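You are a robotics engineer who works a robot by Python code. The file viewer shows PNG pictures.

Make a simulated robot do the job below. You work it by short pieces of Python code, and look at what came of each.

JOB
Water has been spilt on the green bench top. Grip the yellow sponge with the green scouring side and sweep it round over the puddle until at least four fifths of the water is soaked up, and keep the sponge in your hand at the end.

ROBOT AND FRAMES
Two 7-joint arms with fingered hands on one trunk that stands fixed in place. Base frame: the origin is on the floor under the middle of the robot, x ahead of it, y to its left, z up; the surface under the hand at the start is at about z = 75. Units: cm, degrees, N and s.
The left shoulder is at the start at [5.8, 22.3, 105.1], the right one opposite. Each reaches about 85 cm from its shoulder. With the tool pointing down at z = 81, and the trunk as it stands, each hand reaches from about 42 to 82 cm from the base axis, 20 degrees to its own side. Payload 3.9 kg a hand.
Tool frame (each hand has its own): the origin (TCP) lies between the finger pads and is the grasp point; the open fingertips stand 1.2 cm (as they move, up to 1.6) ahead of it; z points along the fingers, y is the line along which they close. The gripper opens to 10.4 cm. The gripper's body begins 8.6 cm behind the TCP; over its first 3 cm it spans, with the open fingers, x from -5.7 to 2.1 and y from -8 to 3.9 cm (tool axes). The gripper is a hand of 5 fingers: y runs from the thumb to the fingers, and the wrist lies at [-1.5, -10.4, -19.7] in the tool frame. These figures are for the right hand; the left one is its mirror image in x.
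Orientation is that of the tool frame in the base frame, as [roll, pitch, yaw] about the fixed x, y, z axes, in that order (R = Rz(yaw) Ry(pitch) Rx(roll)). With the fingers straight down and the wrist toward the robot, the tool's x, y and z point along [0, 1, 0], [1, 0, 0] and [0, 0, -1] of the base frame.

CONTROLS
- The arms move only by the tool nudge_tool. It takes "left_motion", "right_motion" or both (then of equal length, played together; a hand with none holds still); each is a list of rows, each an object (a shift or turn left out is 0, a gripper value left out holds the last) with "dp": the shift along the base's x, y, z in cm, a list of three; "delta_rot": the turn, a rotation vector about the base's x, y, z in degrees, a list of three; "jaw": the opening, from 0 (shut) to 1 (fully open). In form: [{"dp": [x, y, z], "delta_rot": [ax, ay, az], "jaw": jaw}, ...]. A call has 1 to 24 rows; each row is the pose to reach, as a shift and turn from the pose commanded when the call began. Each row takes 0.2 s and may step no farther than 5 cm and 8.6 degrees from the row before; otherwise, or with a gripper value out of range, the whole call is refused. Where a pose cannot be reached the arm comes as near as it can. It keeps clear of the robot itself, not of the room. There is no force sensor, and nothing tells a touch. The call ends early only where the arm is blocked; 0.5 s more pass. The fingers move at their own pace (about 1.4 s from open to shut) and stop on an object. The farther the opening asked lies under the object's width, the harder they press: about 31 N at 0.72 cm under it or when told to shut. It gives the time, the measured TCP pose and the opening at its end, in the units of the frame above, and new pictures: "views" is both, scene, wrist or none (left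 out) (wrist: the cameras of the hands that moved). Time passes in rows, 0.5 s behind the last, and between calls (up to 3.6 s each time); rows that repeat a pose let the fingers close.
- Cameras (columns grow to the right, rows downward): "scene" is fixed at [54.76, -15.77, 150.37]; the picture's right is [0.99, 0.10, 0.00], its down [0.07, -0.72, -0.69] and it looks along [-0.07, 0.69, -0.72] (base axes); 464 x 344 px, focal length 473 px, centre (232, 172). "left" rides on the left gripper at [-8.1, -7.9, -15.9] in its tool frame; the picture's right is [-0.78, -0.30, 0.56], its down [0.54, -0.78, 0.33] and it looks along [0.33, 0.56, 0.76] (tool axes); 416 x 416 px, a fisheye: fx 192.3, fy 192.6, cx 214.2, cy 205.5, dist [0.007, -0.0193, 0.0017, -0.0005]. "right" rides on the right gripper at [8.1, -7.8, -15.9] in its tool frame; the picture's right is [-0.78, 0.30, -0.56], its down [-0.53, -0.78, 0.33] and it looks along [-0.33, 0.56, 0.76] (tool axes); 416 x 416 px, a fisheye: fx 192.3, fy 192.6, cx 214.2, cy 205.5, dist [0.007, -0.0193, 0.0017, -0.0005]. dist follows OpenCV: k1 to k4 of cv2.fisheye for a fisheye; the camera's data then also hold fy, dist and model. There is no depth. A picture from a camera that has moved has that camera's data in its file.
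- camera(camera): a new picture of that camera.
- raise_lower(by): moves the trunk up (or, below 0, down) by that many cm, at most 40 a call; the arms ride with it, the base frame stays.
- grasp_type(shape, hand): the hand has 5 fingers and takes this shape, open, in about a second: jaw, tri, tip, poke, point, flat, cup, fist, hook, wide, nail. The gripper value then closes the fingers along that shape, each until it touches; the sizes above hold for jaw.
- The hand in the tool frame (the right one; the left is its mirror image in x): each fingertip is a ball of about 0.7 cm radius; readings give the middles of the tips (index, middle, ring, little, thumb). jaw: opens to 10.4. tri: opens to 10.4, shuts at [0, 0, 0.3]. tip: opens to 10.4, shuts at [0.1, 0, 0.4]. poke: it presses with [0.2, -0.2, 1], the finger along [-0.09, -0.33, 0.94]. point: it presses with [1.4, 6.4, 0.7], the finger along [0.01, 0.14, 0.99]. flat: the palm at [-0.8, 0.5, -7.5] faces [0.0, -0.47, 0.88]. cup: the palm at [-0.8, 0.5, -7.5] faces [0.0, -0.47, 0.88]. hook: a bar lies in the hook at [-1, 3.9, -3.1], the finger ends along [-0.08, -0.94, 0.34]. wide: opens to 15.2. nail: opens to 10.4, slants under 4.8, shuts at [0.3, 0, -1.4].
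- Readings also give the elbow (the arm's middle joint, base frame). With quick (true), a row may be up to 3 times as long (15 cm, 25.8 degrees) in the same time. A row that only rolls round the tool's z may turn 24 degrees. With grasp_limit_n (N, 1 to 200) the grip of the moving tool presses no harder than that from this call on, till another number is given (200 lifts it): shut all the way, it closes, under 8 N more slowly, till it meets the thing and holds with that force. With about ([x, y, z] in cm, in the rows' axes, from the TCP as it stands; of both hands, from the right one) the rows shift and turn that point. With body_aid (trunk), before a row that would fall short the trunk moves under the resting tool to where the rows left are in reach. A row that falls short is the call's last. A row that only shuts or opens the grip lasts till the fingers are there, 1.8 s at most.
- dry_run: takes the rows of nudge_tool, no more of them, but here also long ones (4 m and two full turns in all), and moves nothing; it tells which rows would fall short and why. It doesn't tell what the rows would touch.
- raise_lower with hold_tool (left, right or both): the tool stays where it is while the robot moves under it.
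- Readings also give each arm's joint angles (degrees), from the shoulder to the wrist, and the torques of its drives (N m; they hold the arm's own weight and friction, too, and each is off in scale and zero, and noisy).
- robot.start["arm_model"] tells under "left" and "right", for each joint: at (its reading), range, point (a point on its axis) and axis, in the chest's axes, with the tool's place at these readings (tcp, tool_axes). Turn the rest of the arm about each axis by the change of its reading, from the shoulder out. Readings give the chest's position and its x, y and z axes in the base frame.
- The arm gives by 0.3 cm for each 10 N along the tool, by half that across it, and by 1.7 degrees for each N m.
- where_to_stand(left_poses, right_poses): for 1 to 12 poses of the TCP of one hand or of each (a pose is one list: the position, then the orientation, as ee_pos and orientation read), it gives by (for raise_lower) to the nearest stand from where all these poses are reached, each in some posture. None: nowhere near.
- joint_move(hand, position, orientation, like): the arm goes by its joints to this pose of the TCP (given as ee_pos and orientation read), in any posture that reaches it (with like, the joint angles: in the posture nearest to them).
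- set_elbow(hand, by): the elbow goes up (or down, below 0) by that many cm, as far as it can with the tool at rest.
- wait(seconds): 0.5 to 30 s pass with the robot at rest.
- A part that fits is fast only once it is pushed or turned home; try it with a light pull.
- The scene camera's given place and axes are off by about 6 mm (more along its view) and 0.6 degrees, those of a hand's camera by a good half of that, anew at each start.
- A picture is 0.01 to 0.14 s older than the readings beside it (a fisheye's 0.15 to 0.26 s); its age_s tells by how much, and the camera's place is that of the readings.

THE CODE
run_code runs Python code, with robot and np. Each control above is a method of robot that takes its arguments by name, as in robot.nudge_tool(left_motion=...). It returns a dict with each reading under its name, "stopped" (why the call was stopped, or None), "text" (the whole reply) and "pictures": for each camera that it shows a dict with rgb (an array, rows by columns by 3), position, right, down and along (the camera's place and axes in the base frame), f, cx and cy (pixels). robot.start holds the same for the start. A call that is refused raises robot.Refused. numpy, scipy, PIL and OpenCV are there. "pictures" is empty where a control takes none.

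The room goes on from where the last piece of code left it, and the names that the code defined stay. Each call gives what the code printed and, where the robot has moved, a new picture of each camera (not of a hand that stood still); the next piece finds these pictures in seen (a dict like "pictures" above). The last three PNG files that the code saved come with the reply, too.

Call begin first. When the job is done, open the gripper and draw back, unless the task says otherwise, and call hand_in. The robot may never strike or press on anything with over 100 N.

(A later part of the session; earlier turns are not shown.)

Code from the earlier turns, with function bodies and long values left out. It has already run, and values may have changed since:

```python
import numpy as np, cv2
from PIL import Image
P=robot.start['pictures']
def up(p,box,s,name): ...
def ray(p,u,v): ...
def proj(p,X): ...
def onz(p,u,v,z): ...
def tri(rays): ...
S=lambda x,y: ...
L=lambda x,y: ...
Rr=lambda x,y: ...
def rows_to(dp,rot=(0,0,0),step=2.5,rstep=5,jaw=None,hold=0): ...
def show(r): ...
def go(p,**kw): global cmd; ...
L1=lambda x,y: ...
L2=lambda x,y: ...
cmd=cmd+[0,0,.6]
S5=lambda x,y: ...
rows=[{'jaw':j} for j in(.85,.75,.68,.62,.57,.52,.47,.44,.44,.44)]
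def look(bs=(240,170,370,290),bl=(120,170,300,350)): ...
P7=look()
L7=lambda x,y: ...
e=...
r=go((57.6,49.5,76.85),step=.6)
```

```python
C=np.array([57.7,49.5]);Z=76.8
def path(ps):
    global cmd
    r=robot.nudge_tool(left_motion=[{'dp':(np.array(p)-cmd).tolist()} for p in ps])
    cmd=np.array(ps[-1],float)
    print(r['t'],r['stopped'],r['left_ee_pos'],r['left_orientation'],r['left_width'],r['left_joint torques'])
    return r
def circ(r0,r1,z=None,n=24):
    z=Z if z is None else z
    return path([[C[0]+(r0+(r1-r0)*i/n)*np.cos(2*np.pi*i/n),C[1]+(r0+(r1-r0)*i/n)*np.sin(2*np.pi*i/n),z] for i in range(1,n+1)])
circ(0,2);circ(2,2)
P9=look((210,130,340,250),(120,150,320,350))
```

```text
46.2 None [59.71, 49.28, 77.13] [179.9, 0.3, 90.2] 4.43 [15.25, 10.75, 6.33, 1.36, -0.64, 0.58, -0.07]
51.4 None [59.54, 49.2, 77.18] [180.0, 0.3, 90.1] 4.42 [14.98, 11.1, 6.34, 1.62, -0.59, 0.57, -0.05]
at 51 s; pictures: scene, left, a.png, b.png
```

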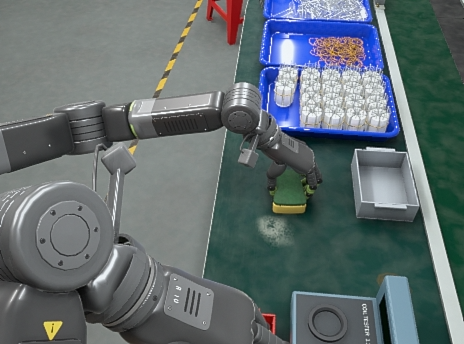

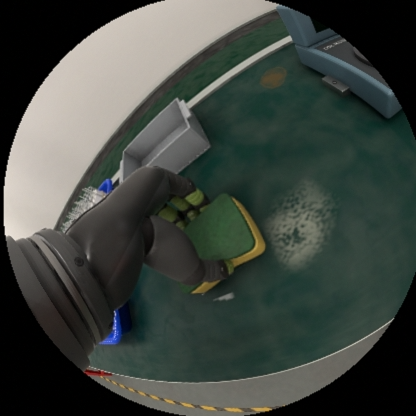

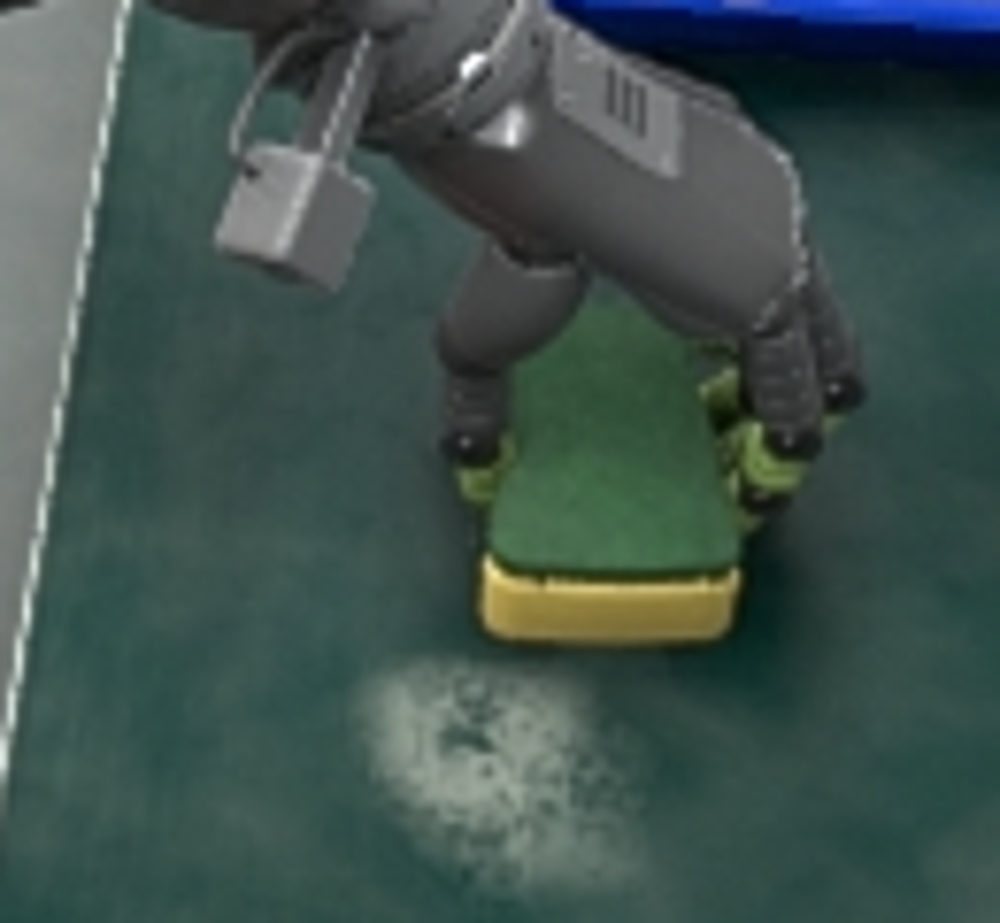

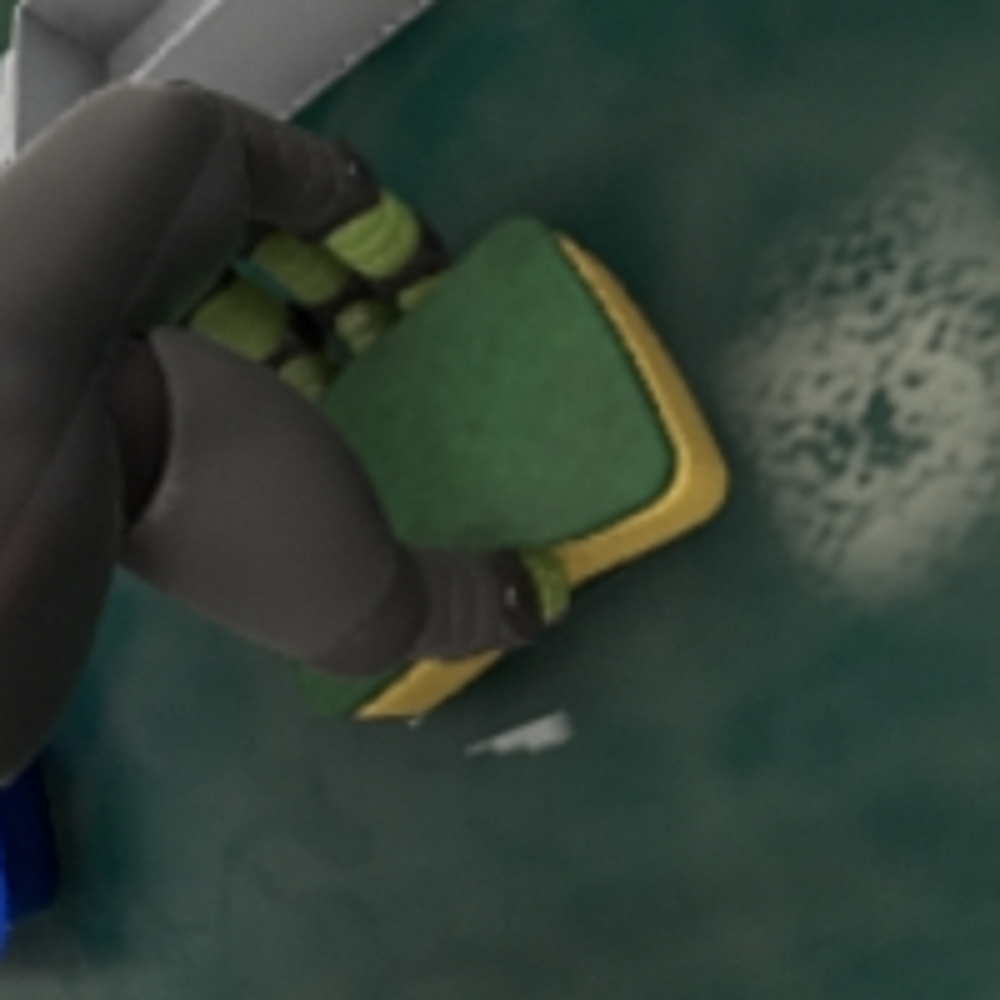

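```python
circ(2,3.5);circ(3.5,3.5);circ(3.5,2);circ(2,1)
r=go((58.7,49.5,81),step=.8)
r=go((62.2,35.45,82),step=1.5)
r=go((61.8,35.6,89),step=1.5)
P10=look((220,150,340,260),(150,240,280,370))
```

```text
56.6 None [61.17, 49.29, 77.03] [180.0, 0.3, 90.1] 4.42 [16.38, 10.43, 5.9, 1.28, -0.67, 0.55, -0.08]
61.9 None [61.18, 49.3, 77.0] [180.0, 0.3, 90.1] 4.42 [15.14, 10.71, 5.9, 1.67, -0.71, 0.5, -0.07]
67.1 None [59.64, 49.49, 77.15] [180.0, 0.3, 90.1] 4.42 [15.68, 10.19, 5.78, 1.41, -0.79, 0.51, -0.06]
72.3 None [58.63, 49.28, 77.04] [180.0, 0.3, 90.1] 4.47 [14.59, 11.19, 6.22, 1.06, -0.81, 0.53, -0.07]
t 73.8
stopped None
left_ee_pos [58.72, 49.5, 81.21]
left_orientation [179.9, 0.3, 90.1]
left_width 4.44
left_fingertips [[-0.58, 2.95, 0.45], [1.18, 2.7, 0.45], [2.58, 2.47, 0.09], [4.28, 2.45, -1.13], [-0.14, -3.35, 0.39]]
left_joint angles [50.9, 58.8, -21.5, 79.5, 60.5, -70.5, 2.0]
left_joint torques [16.57, 10.31, 6.57, 2.0, -0.15, 0.5, 0.07]
left_elbow [18.78, 49.96, 92.93]
chest position [2.07, 0.22, 105.61]
t 76.3
stopped None
left_ee_pos [62.09, 35.29, 82.09]
left_orientation [179.9, 0.2, 90.1]
left_width 4.44
left_fingertips [[-0.58, 2.95, 0.45], [1.18, 2.7, 0.45], [2.58, 2.47, 0.09], [4.28, 2.45, -1.13], [-0.14, -3.35, 0.39]]
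left_joint angles [58.4, 46.2, -30.5, 88.5, 46.6, -78.5, 20.0]
left_joint torques [18.39, 6.37, 6.59, 2.1, -0.35, 0.57, 0.05]
left_elbow [24.41, 45.05, 91.28]
chest position [2.03, 0.14, 105.75]
t 77.7
stopped None
left_ee_pos [61.62, 35.48, 89.13]
left_orientation [179.9, 0.3, 90.1]
left_width 4.44
left_fingertips [[-0.58, 2.95, 0.45], [1.18, 2.7, 0.45], [2.58, 2.47, 0.09], [4.28, 2.45, -1.13], [-0.14, -3.35, 0.39]]
left_joint angles [66.2, 46.3, -29.3, 89.3, 49.3, -87.1, 19.4]
left_joint torques [19.86, 4.27, 5.91, 1.58, -0.33, 0.47, 0.0]
left_elbow [26.12, 45.47, 93.76]
chest position [2.02, 0.14, 105.76]
at 78 s; pictures: scene, left, a.png, b.png
```

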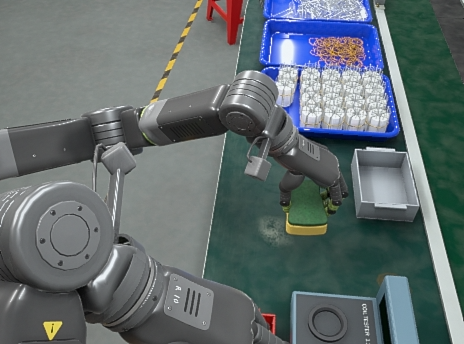

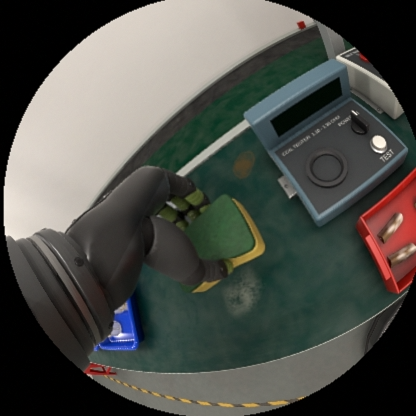

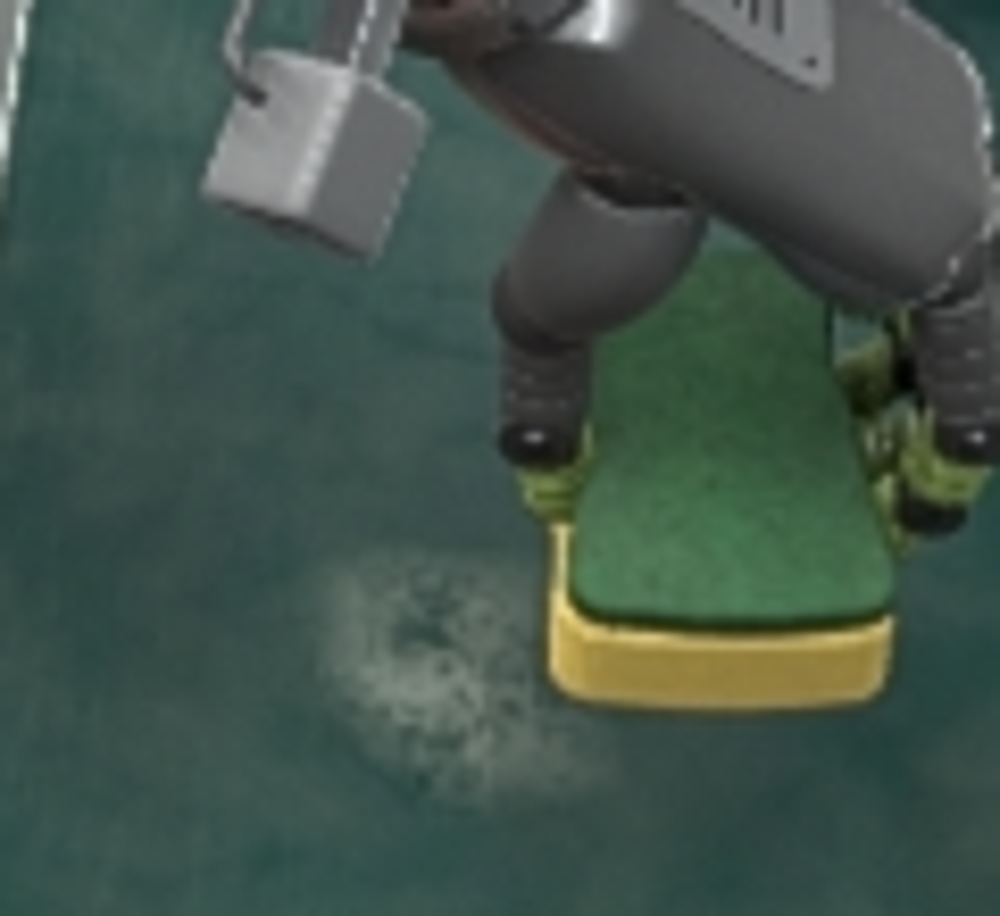

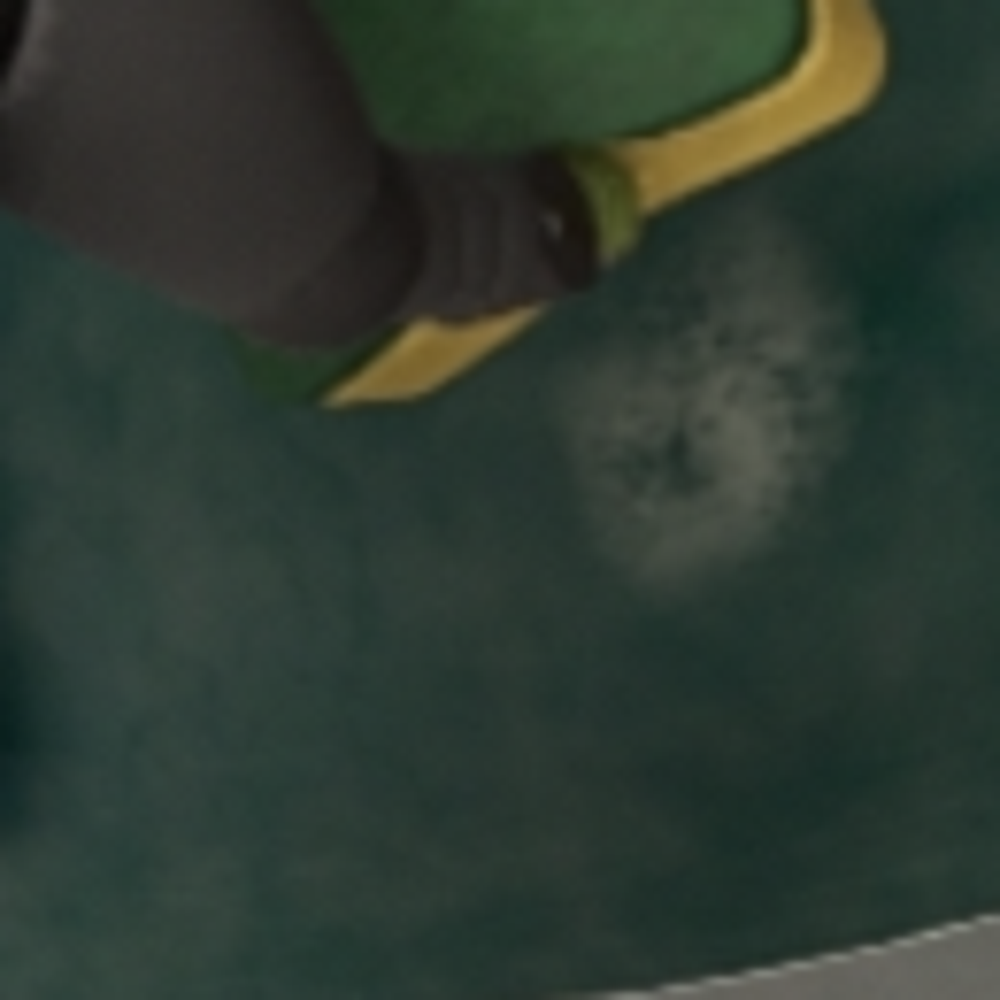

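```python
r=go((52,45,102),step=1.5)
Q={k:robot.camera(camera=k)['pictures'][k] for k in('scene','left','right')}
def pair(a,b,box,s,name):
    ims=[Image.fromarray(x['rgb']).crop(box) for x in(a,b)]
    ims=[i.resize((i.width*s,i.height*s),Image.BICUBIC) for i in ims]
    o=Image.new('RGB',(ims[0].width*2,ims[0].height));o.paste(ims[0],(0,0));o.paste(ims[1],(ims[0].width,0));o.save(name)
pair(P['scene'],Q['scene'],(210,135,350,290),5,'a.png')
pair(P['right'],Q['right'],(0,90,110,200),6,'c.png')
u=proj(Q['left'],(58,50,75.3));print(u)
up(Q['left'],(int(u[0]-70),int(u[1]-70),int(u[0]+70),int(u[1]+70)),7,'b.png')
```

```text
t 80.8
stopped None
left_ee_pos [51.89, 45.06, 102.27]
left_orientation [179.9, 0.3, 90.1]
left_width 4.44
left_fingertips [[-0.58, 2.95, 0.45], [1.18, 2.7, 0.45], [2.58, 2.47, 0.09], [4.28, 2.45, -1.13], [-0.14, -3.35, 0.39]]
left_joint angles [74.1, 61.2, -18.2, 93.4, 64.8, -102.7, 12.1]
left_joint torques [15.83, 4.58, 5.1, 0.62, -0.37, 0.48, 0.01]
left_elbow [21.43, 50.9, 99.66]
chest position [1.96, 0.2, 105.84]
[253.63 249.27]
at 81 s; pictures: scene, left, a.png, c.png, b.png
```

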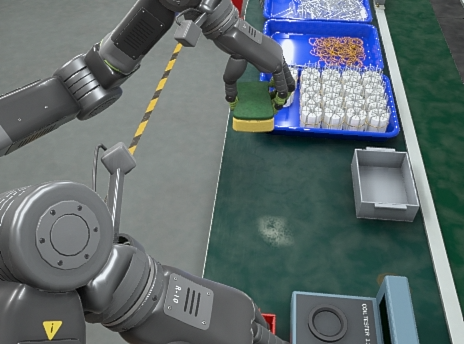

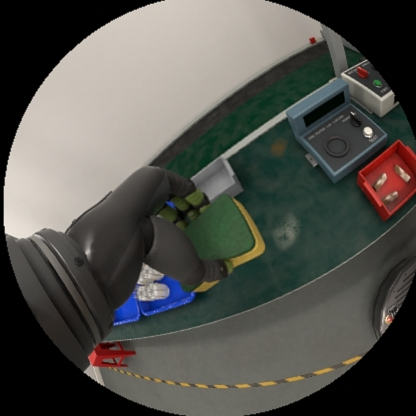

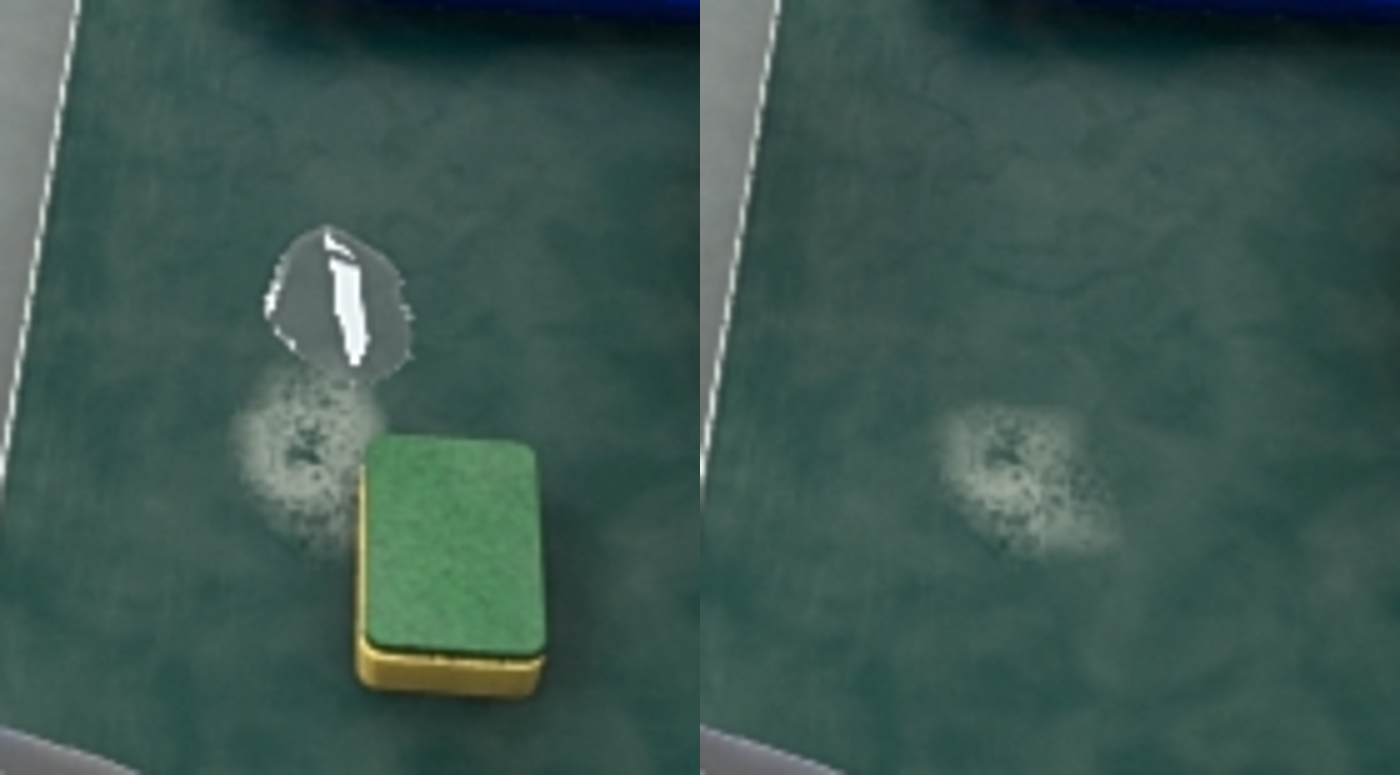

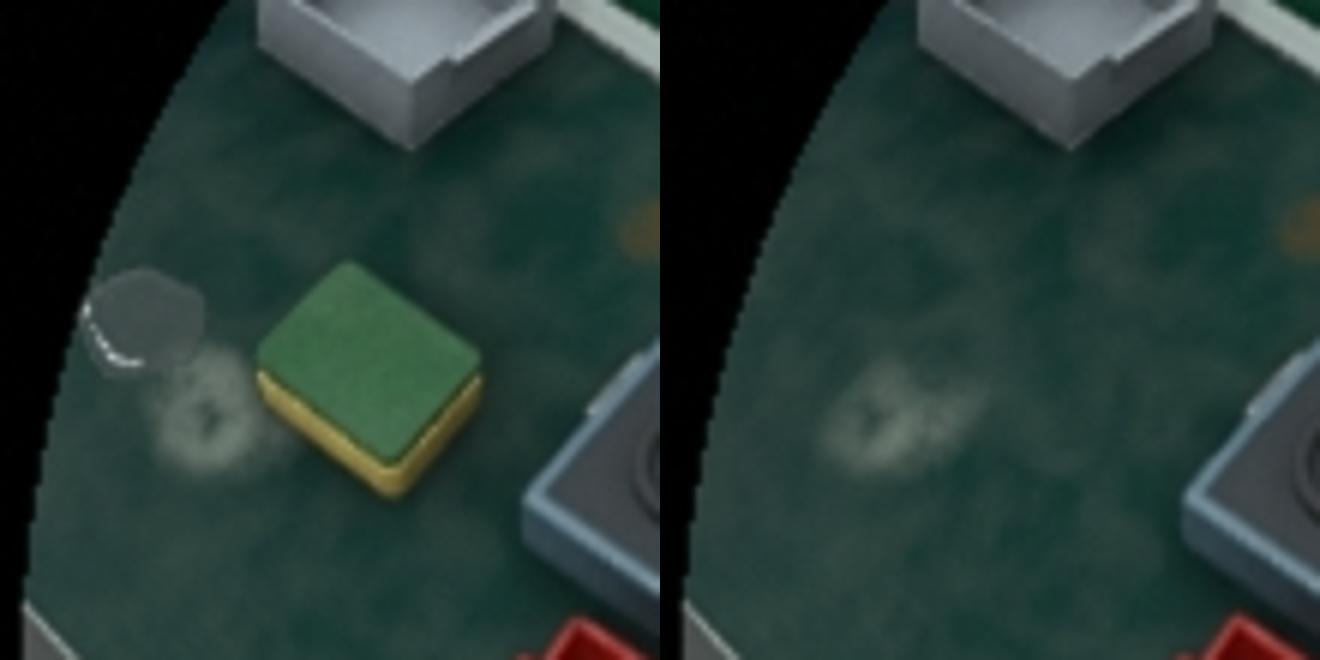

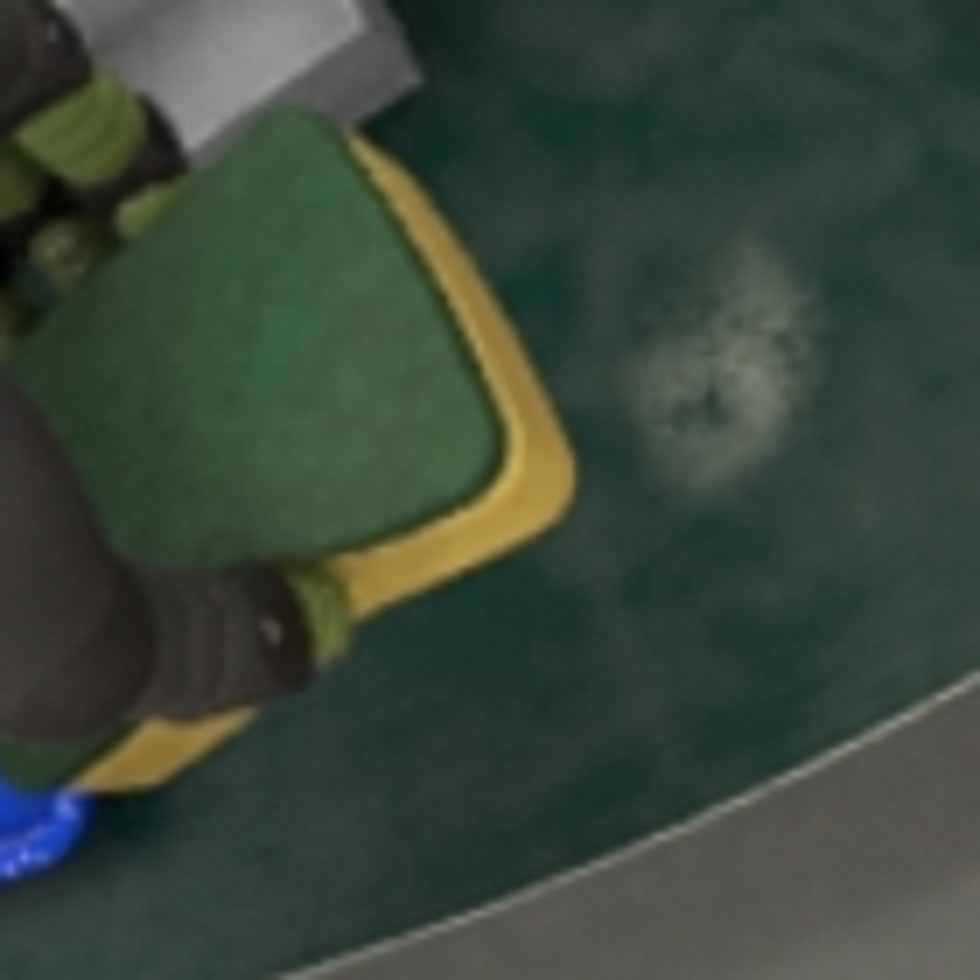

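```python
ims=[]
for p in[(63,48,81),(62.2,37,81)]:
    r=go(p,step=1.5)
    ims.append(robot.camera(camera='left')['pictures']['left'])
pair(ims[0],ims[1],(110,220,300,390),4,'c.png')
r=go((58,42,92),step=1.5)
r=robot.wait(seconds=8);show(r)
Q=look((200,60,420,300),(120,150,320,350))
```

```text
t 84.5
stopped None
left_ee_pos [62.88, 48.12, 81.18]
left_orientation [180.0, 0.3, 90.1]
left_width 4.44
left_fingertips [[-0.58, 2.95, 0.45], [1.18, 2.7, 0.45], [2.58, 2.47, 0.09], [4.28, 2.45, -1.13], [-0.14, -3.35, 0.39]]
left_joint angles [59.2, 50.9, -24.4, 70.1, 55.3, -71.5, -1.0]
left_joint torques [18.06, 7.98, 5.95, 2.17, -0.16, 0.6, 0.05]
left_elbow [23.27, 47.14, 92.7]
chest position [2.08, 0.35, 105.75]
t 86.6
stopped None
left_ee_pos [62.12, 36.83, 81.19]
left_orientation [180.0, 0.2, 90.1]
left_width 4.44
left_fingertips [[-0.58, 2.95, 0.45], [1.18, 2.7, 0.45], [2.58, 2.47, 0.09], [4.28, 2.45, -1.13], [-0.14, -3.35, 0.39]]
left_joint angles [56.4, 46.1, -27.7, 87.0, 46.4, -77.6, 17.1]
left_joint torques [19.35, 6.01, 6.27, 2.22, -0.27, 0.48, 0.05]
left_elbow [24.03, 45.38, 90.11]
chest position [2.08, 0.31, 105.75]
t 88.9
stopped None
left_ee_pos [57.94, 41.87, 92.27]
left_orientation [179.9, 0.3, 90.1]
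left_width 4.44
left_fingertips [[-0.58, 2.95, 0.45], [1.18, 2.7, 0.45], [2.58, 2.47, 0.09], [4.28, 2.45, -1.13], [-0.14, -3.35, 0.39]]
left_joint angles [63.8, 54.5, -21.5, 91.3, 56.3, -90.1, 13.5]
left_joint torques [17.93, 5.88, 5.86, 1.27, -0.35, 0.5, 0.01]
left_elbow [22.98, 48.7, 95.2]
chest position [2.05, 0.34, 105.75]
t 96.9
stopped None
left_ee_pos [57.98, 41.84, 92.23]
left_orientation [179.9, 0.3, 90.1]
left_width 4.44
left_fingertips [[-0.58, 2.95, 0.45], [1.18, 2.7, 0.45], [2.58, 2.47, 0.09], [4.28, 2.45, -1.13], [-0.14, -3.35, 0.39]]
left_joint angles [63.8, 54.5, -21.5, 91.3, 56.3, -90.1, 13.5]
left_joint torques [17.27, 6.42, 6.07, 1.47, -0.3, 0.53, 0.03]
left_elbow [22.64, 48.29, 95.02]
chest position [2.06, 0.34, 105.75]
at 97 s; pictures: scene, left, c.png, a.png, b.png
```

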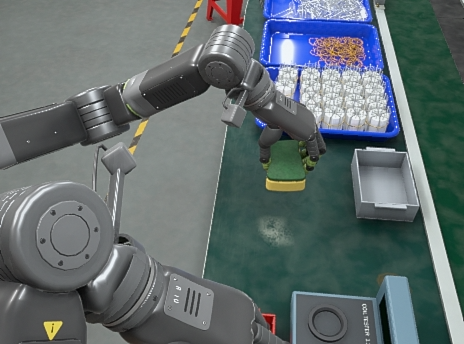

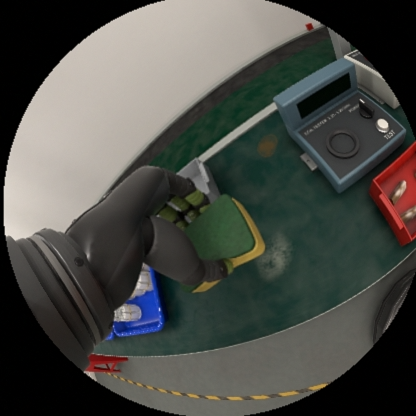

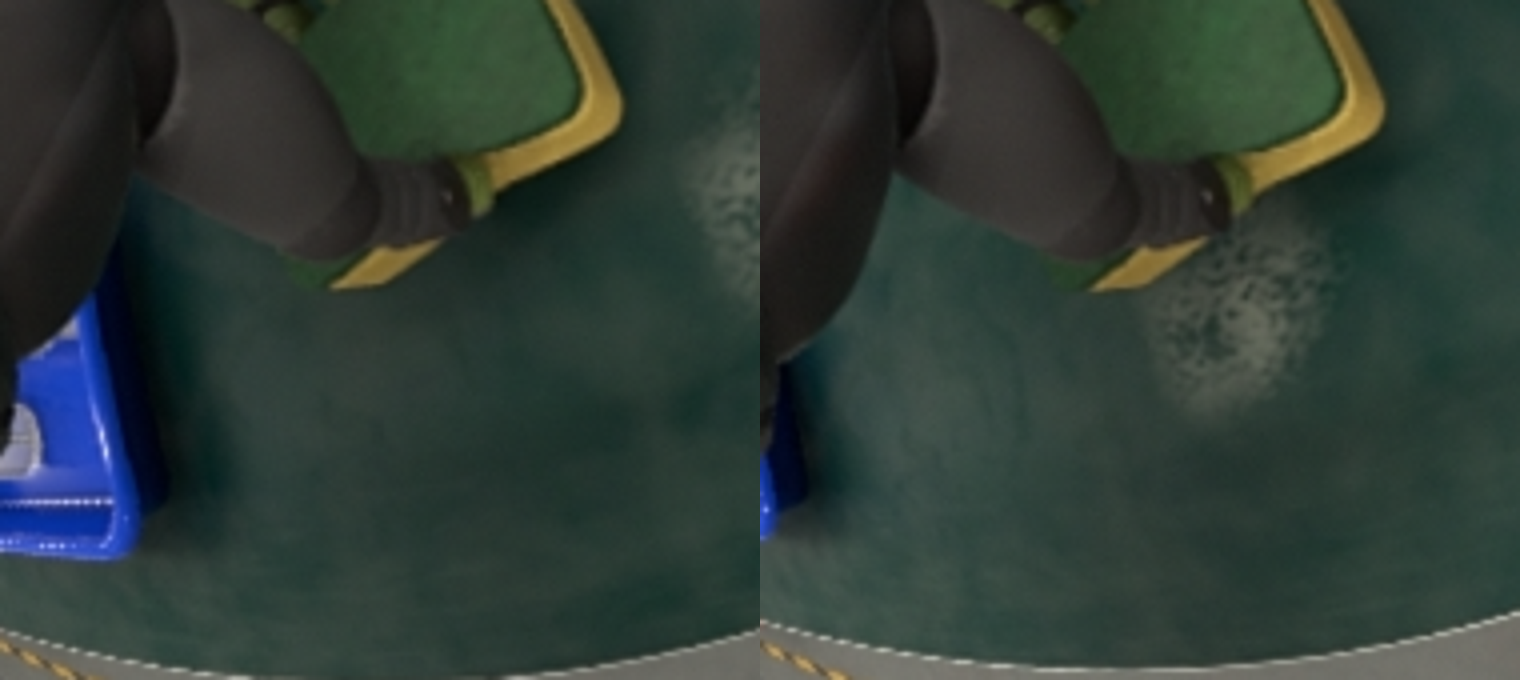

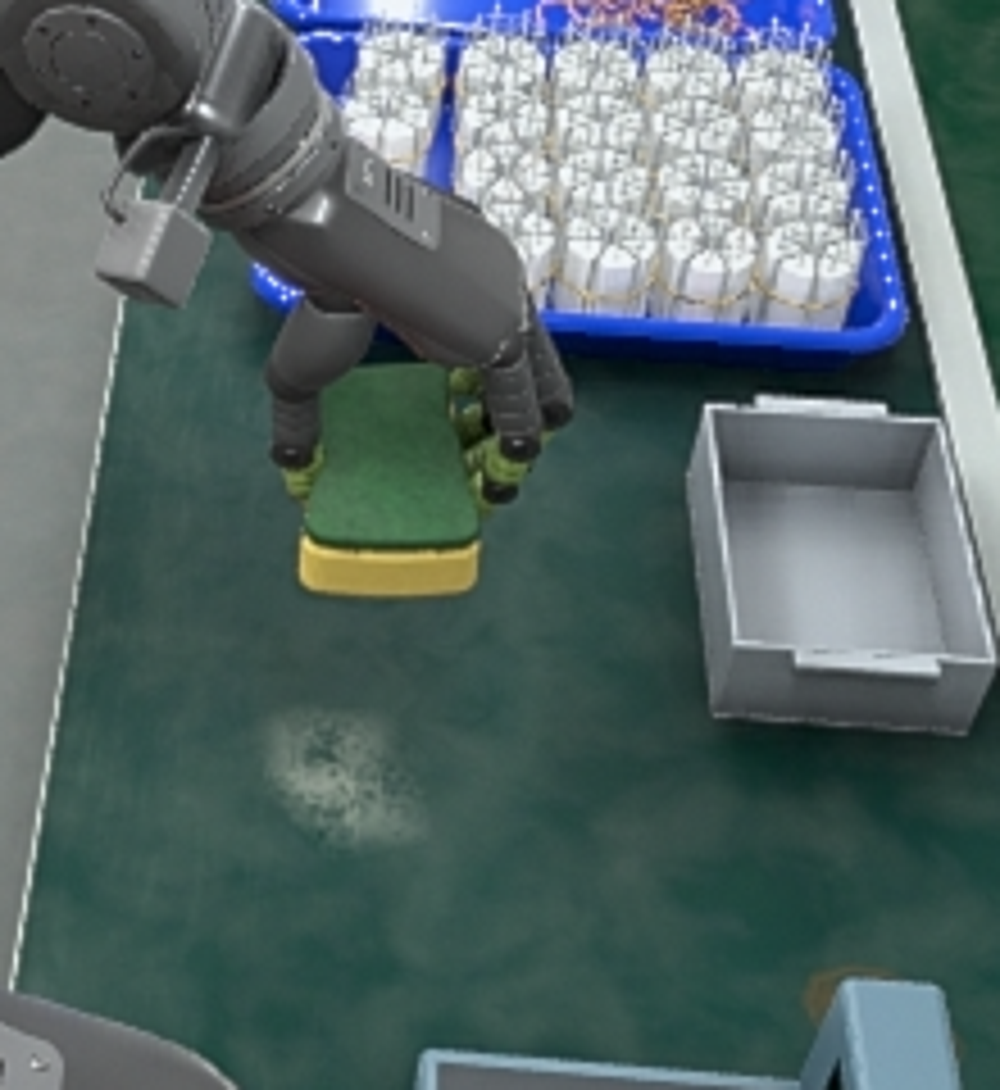

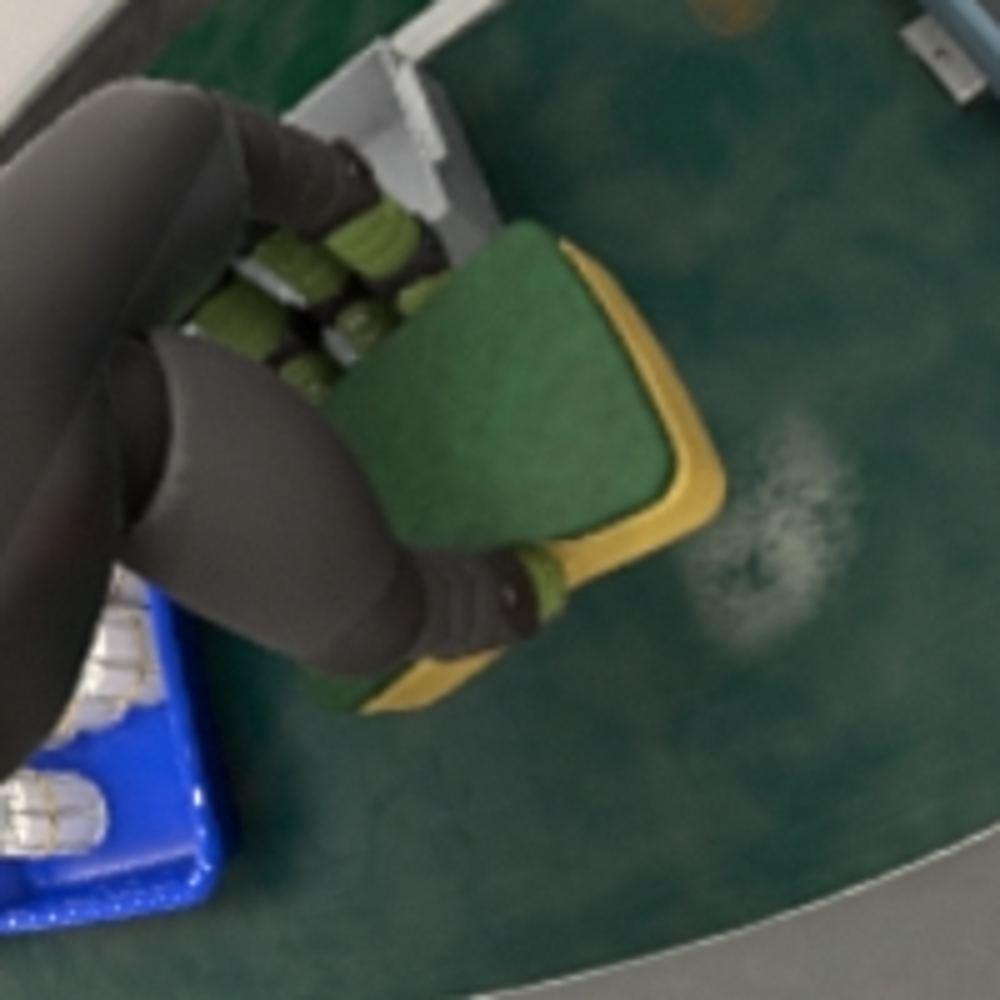

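Request:
hand_in()

```text
Handed in.
```

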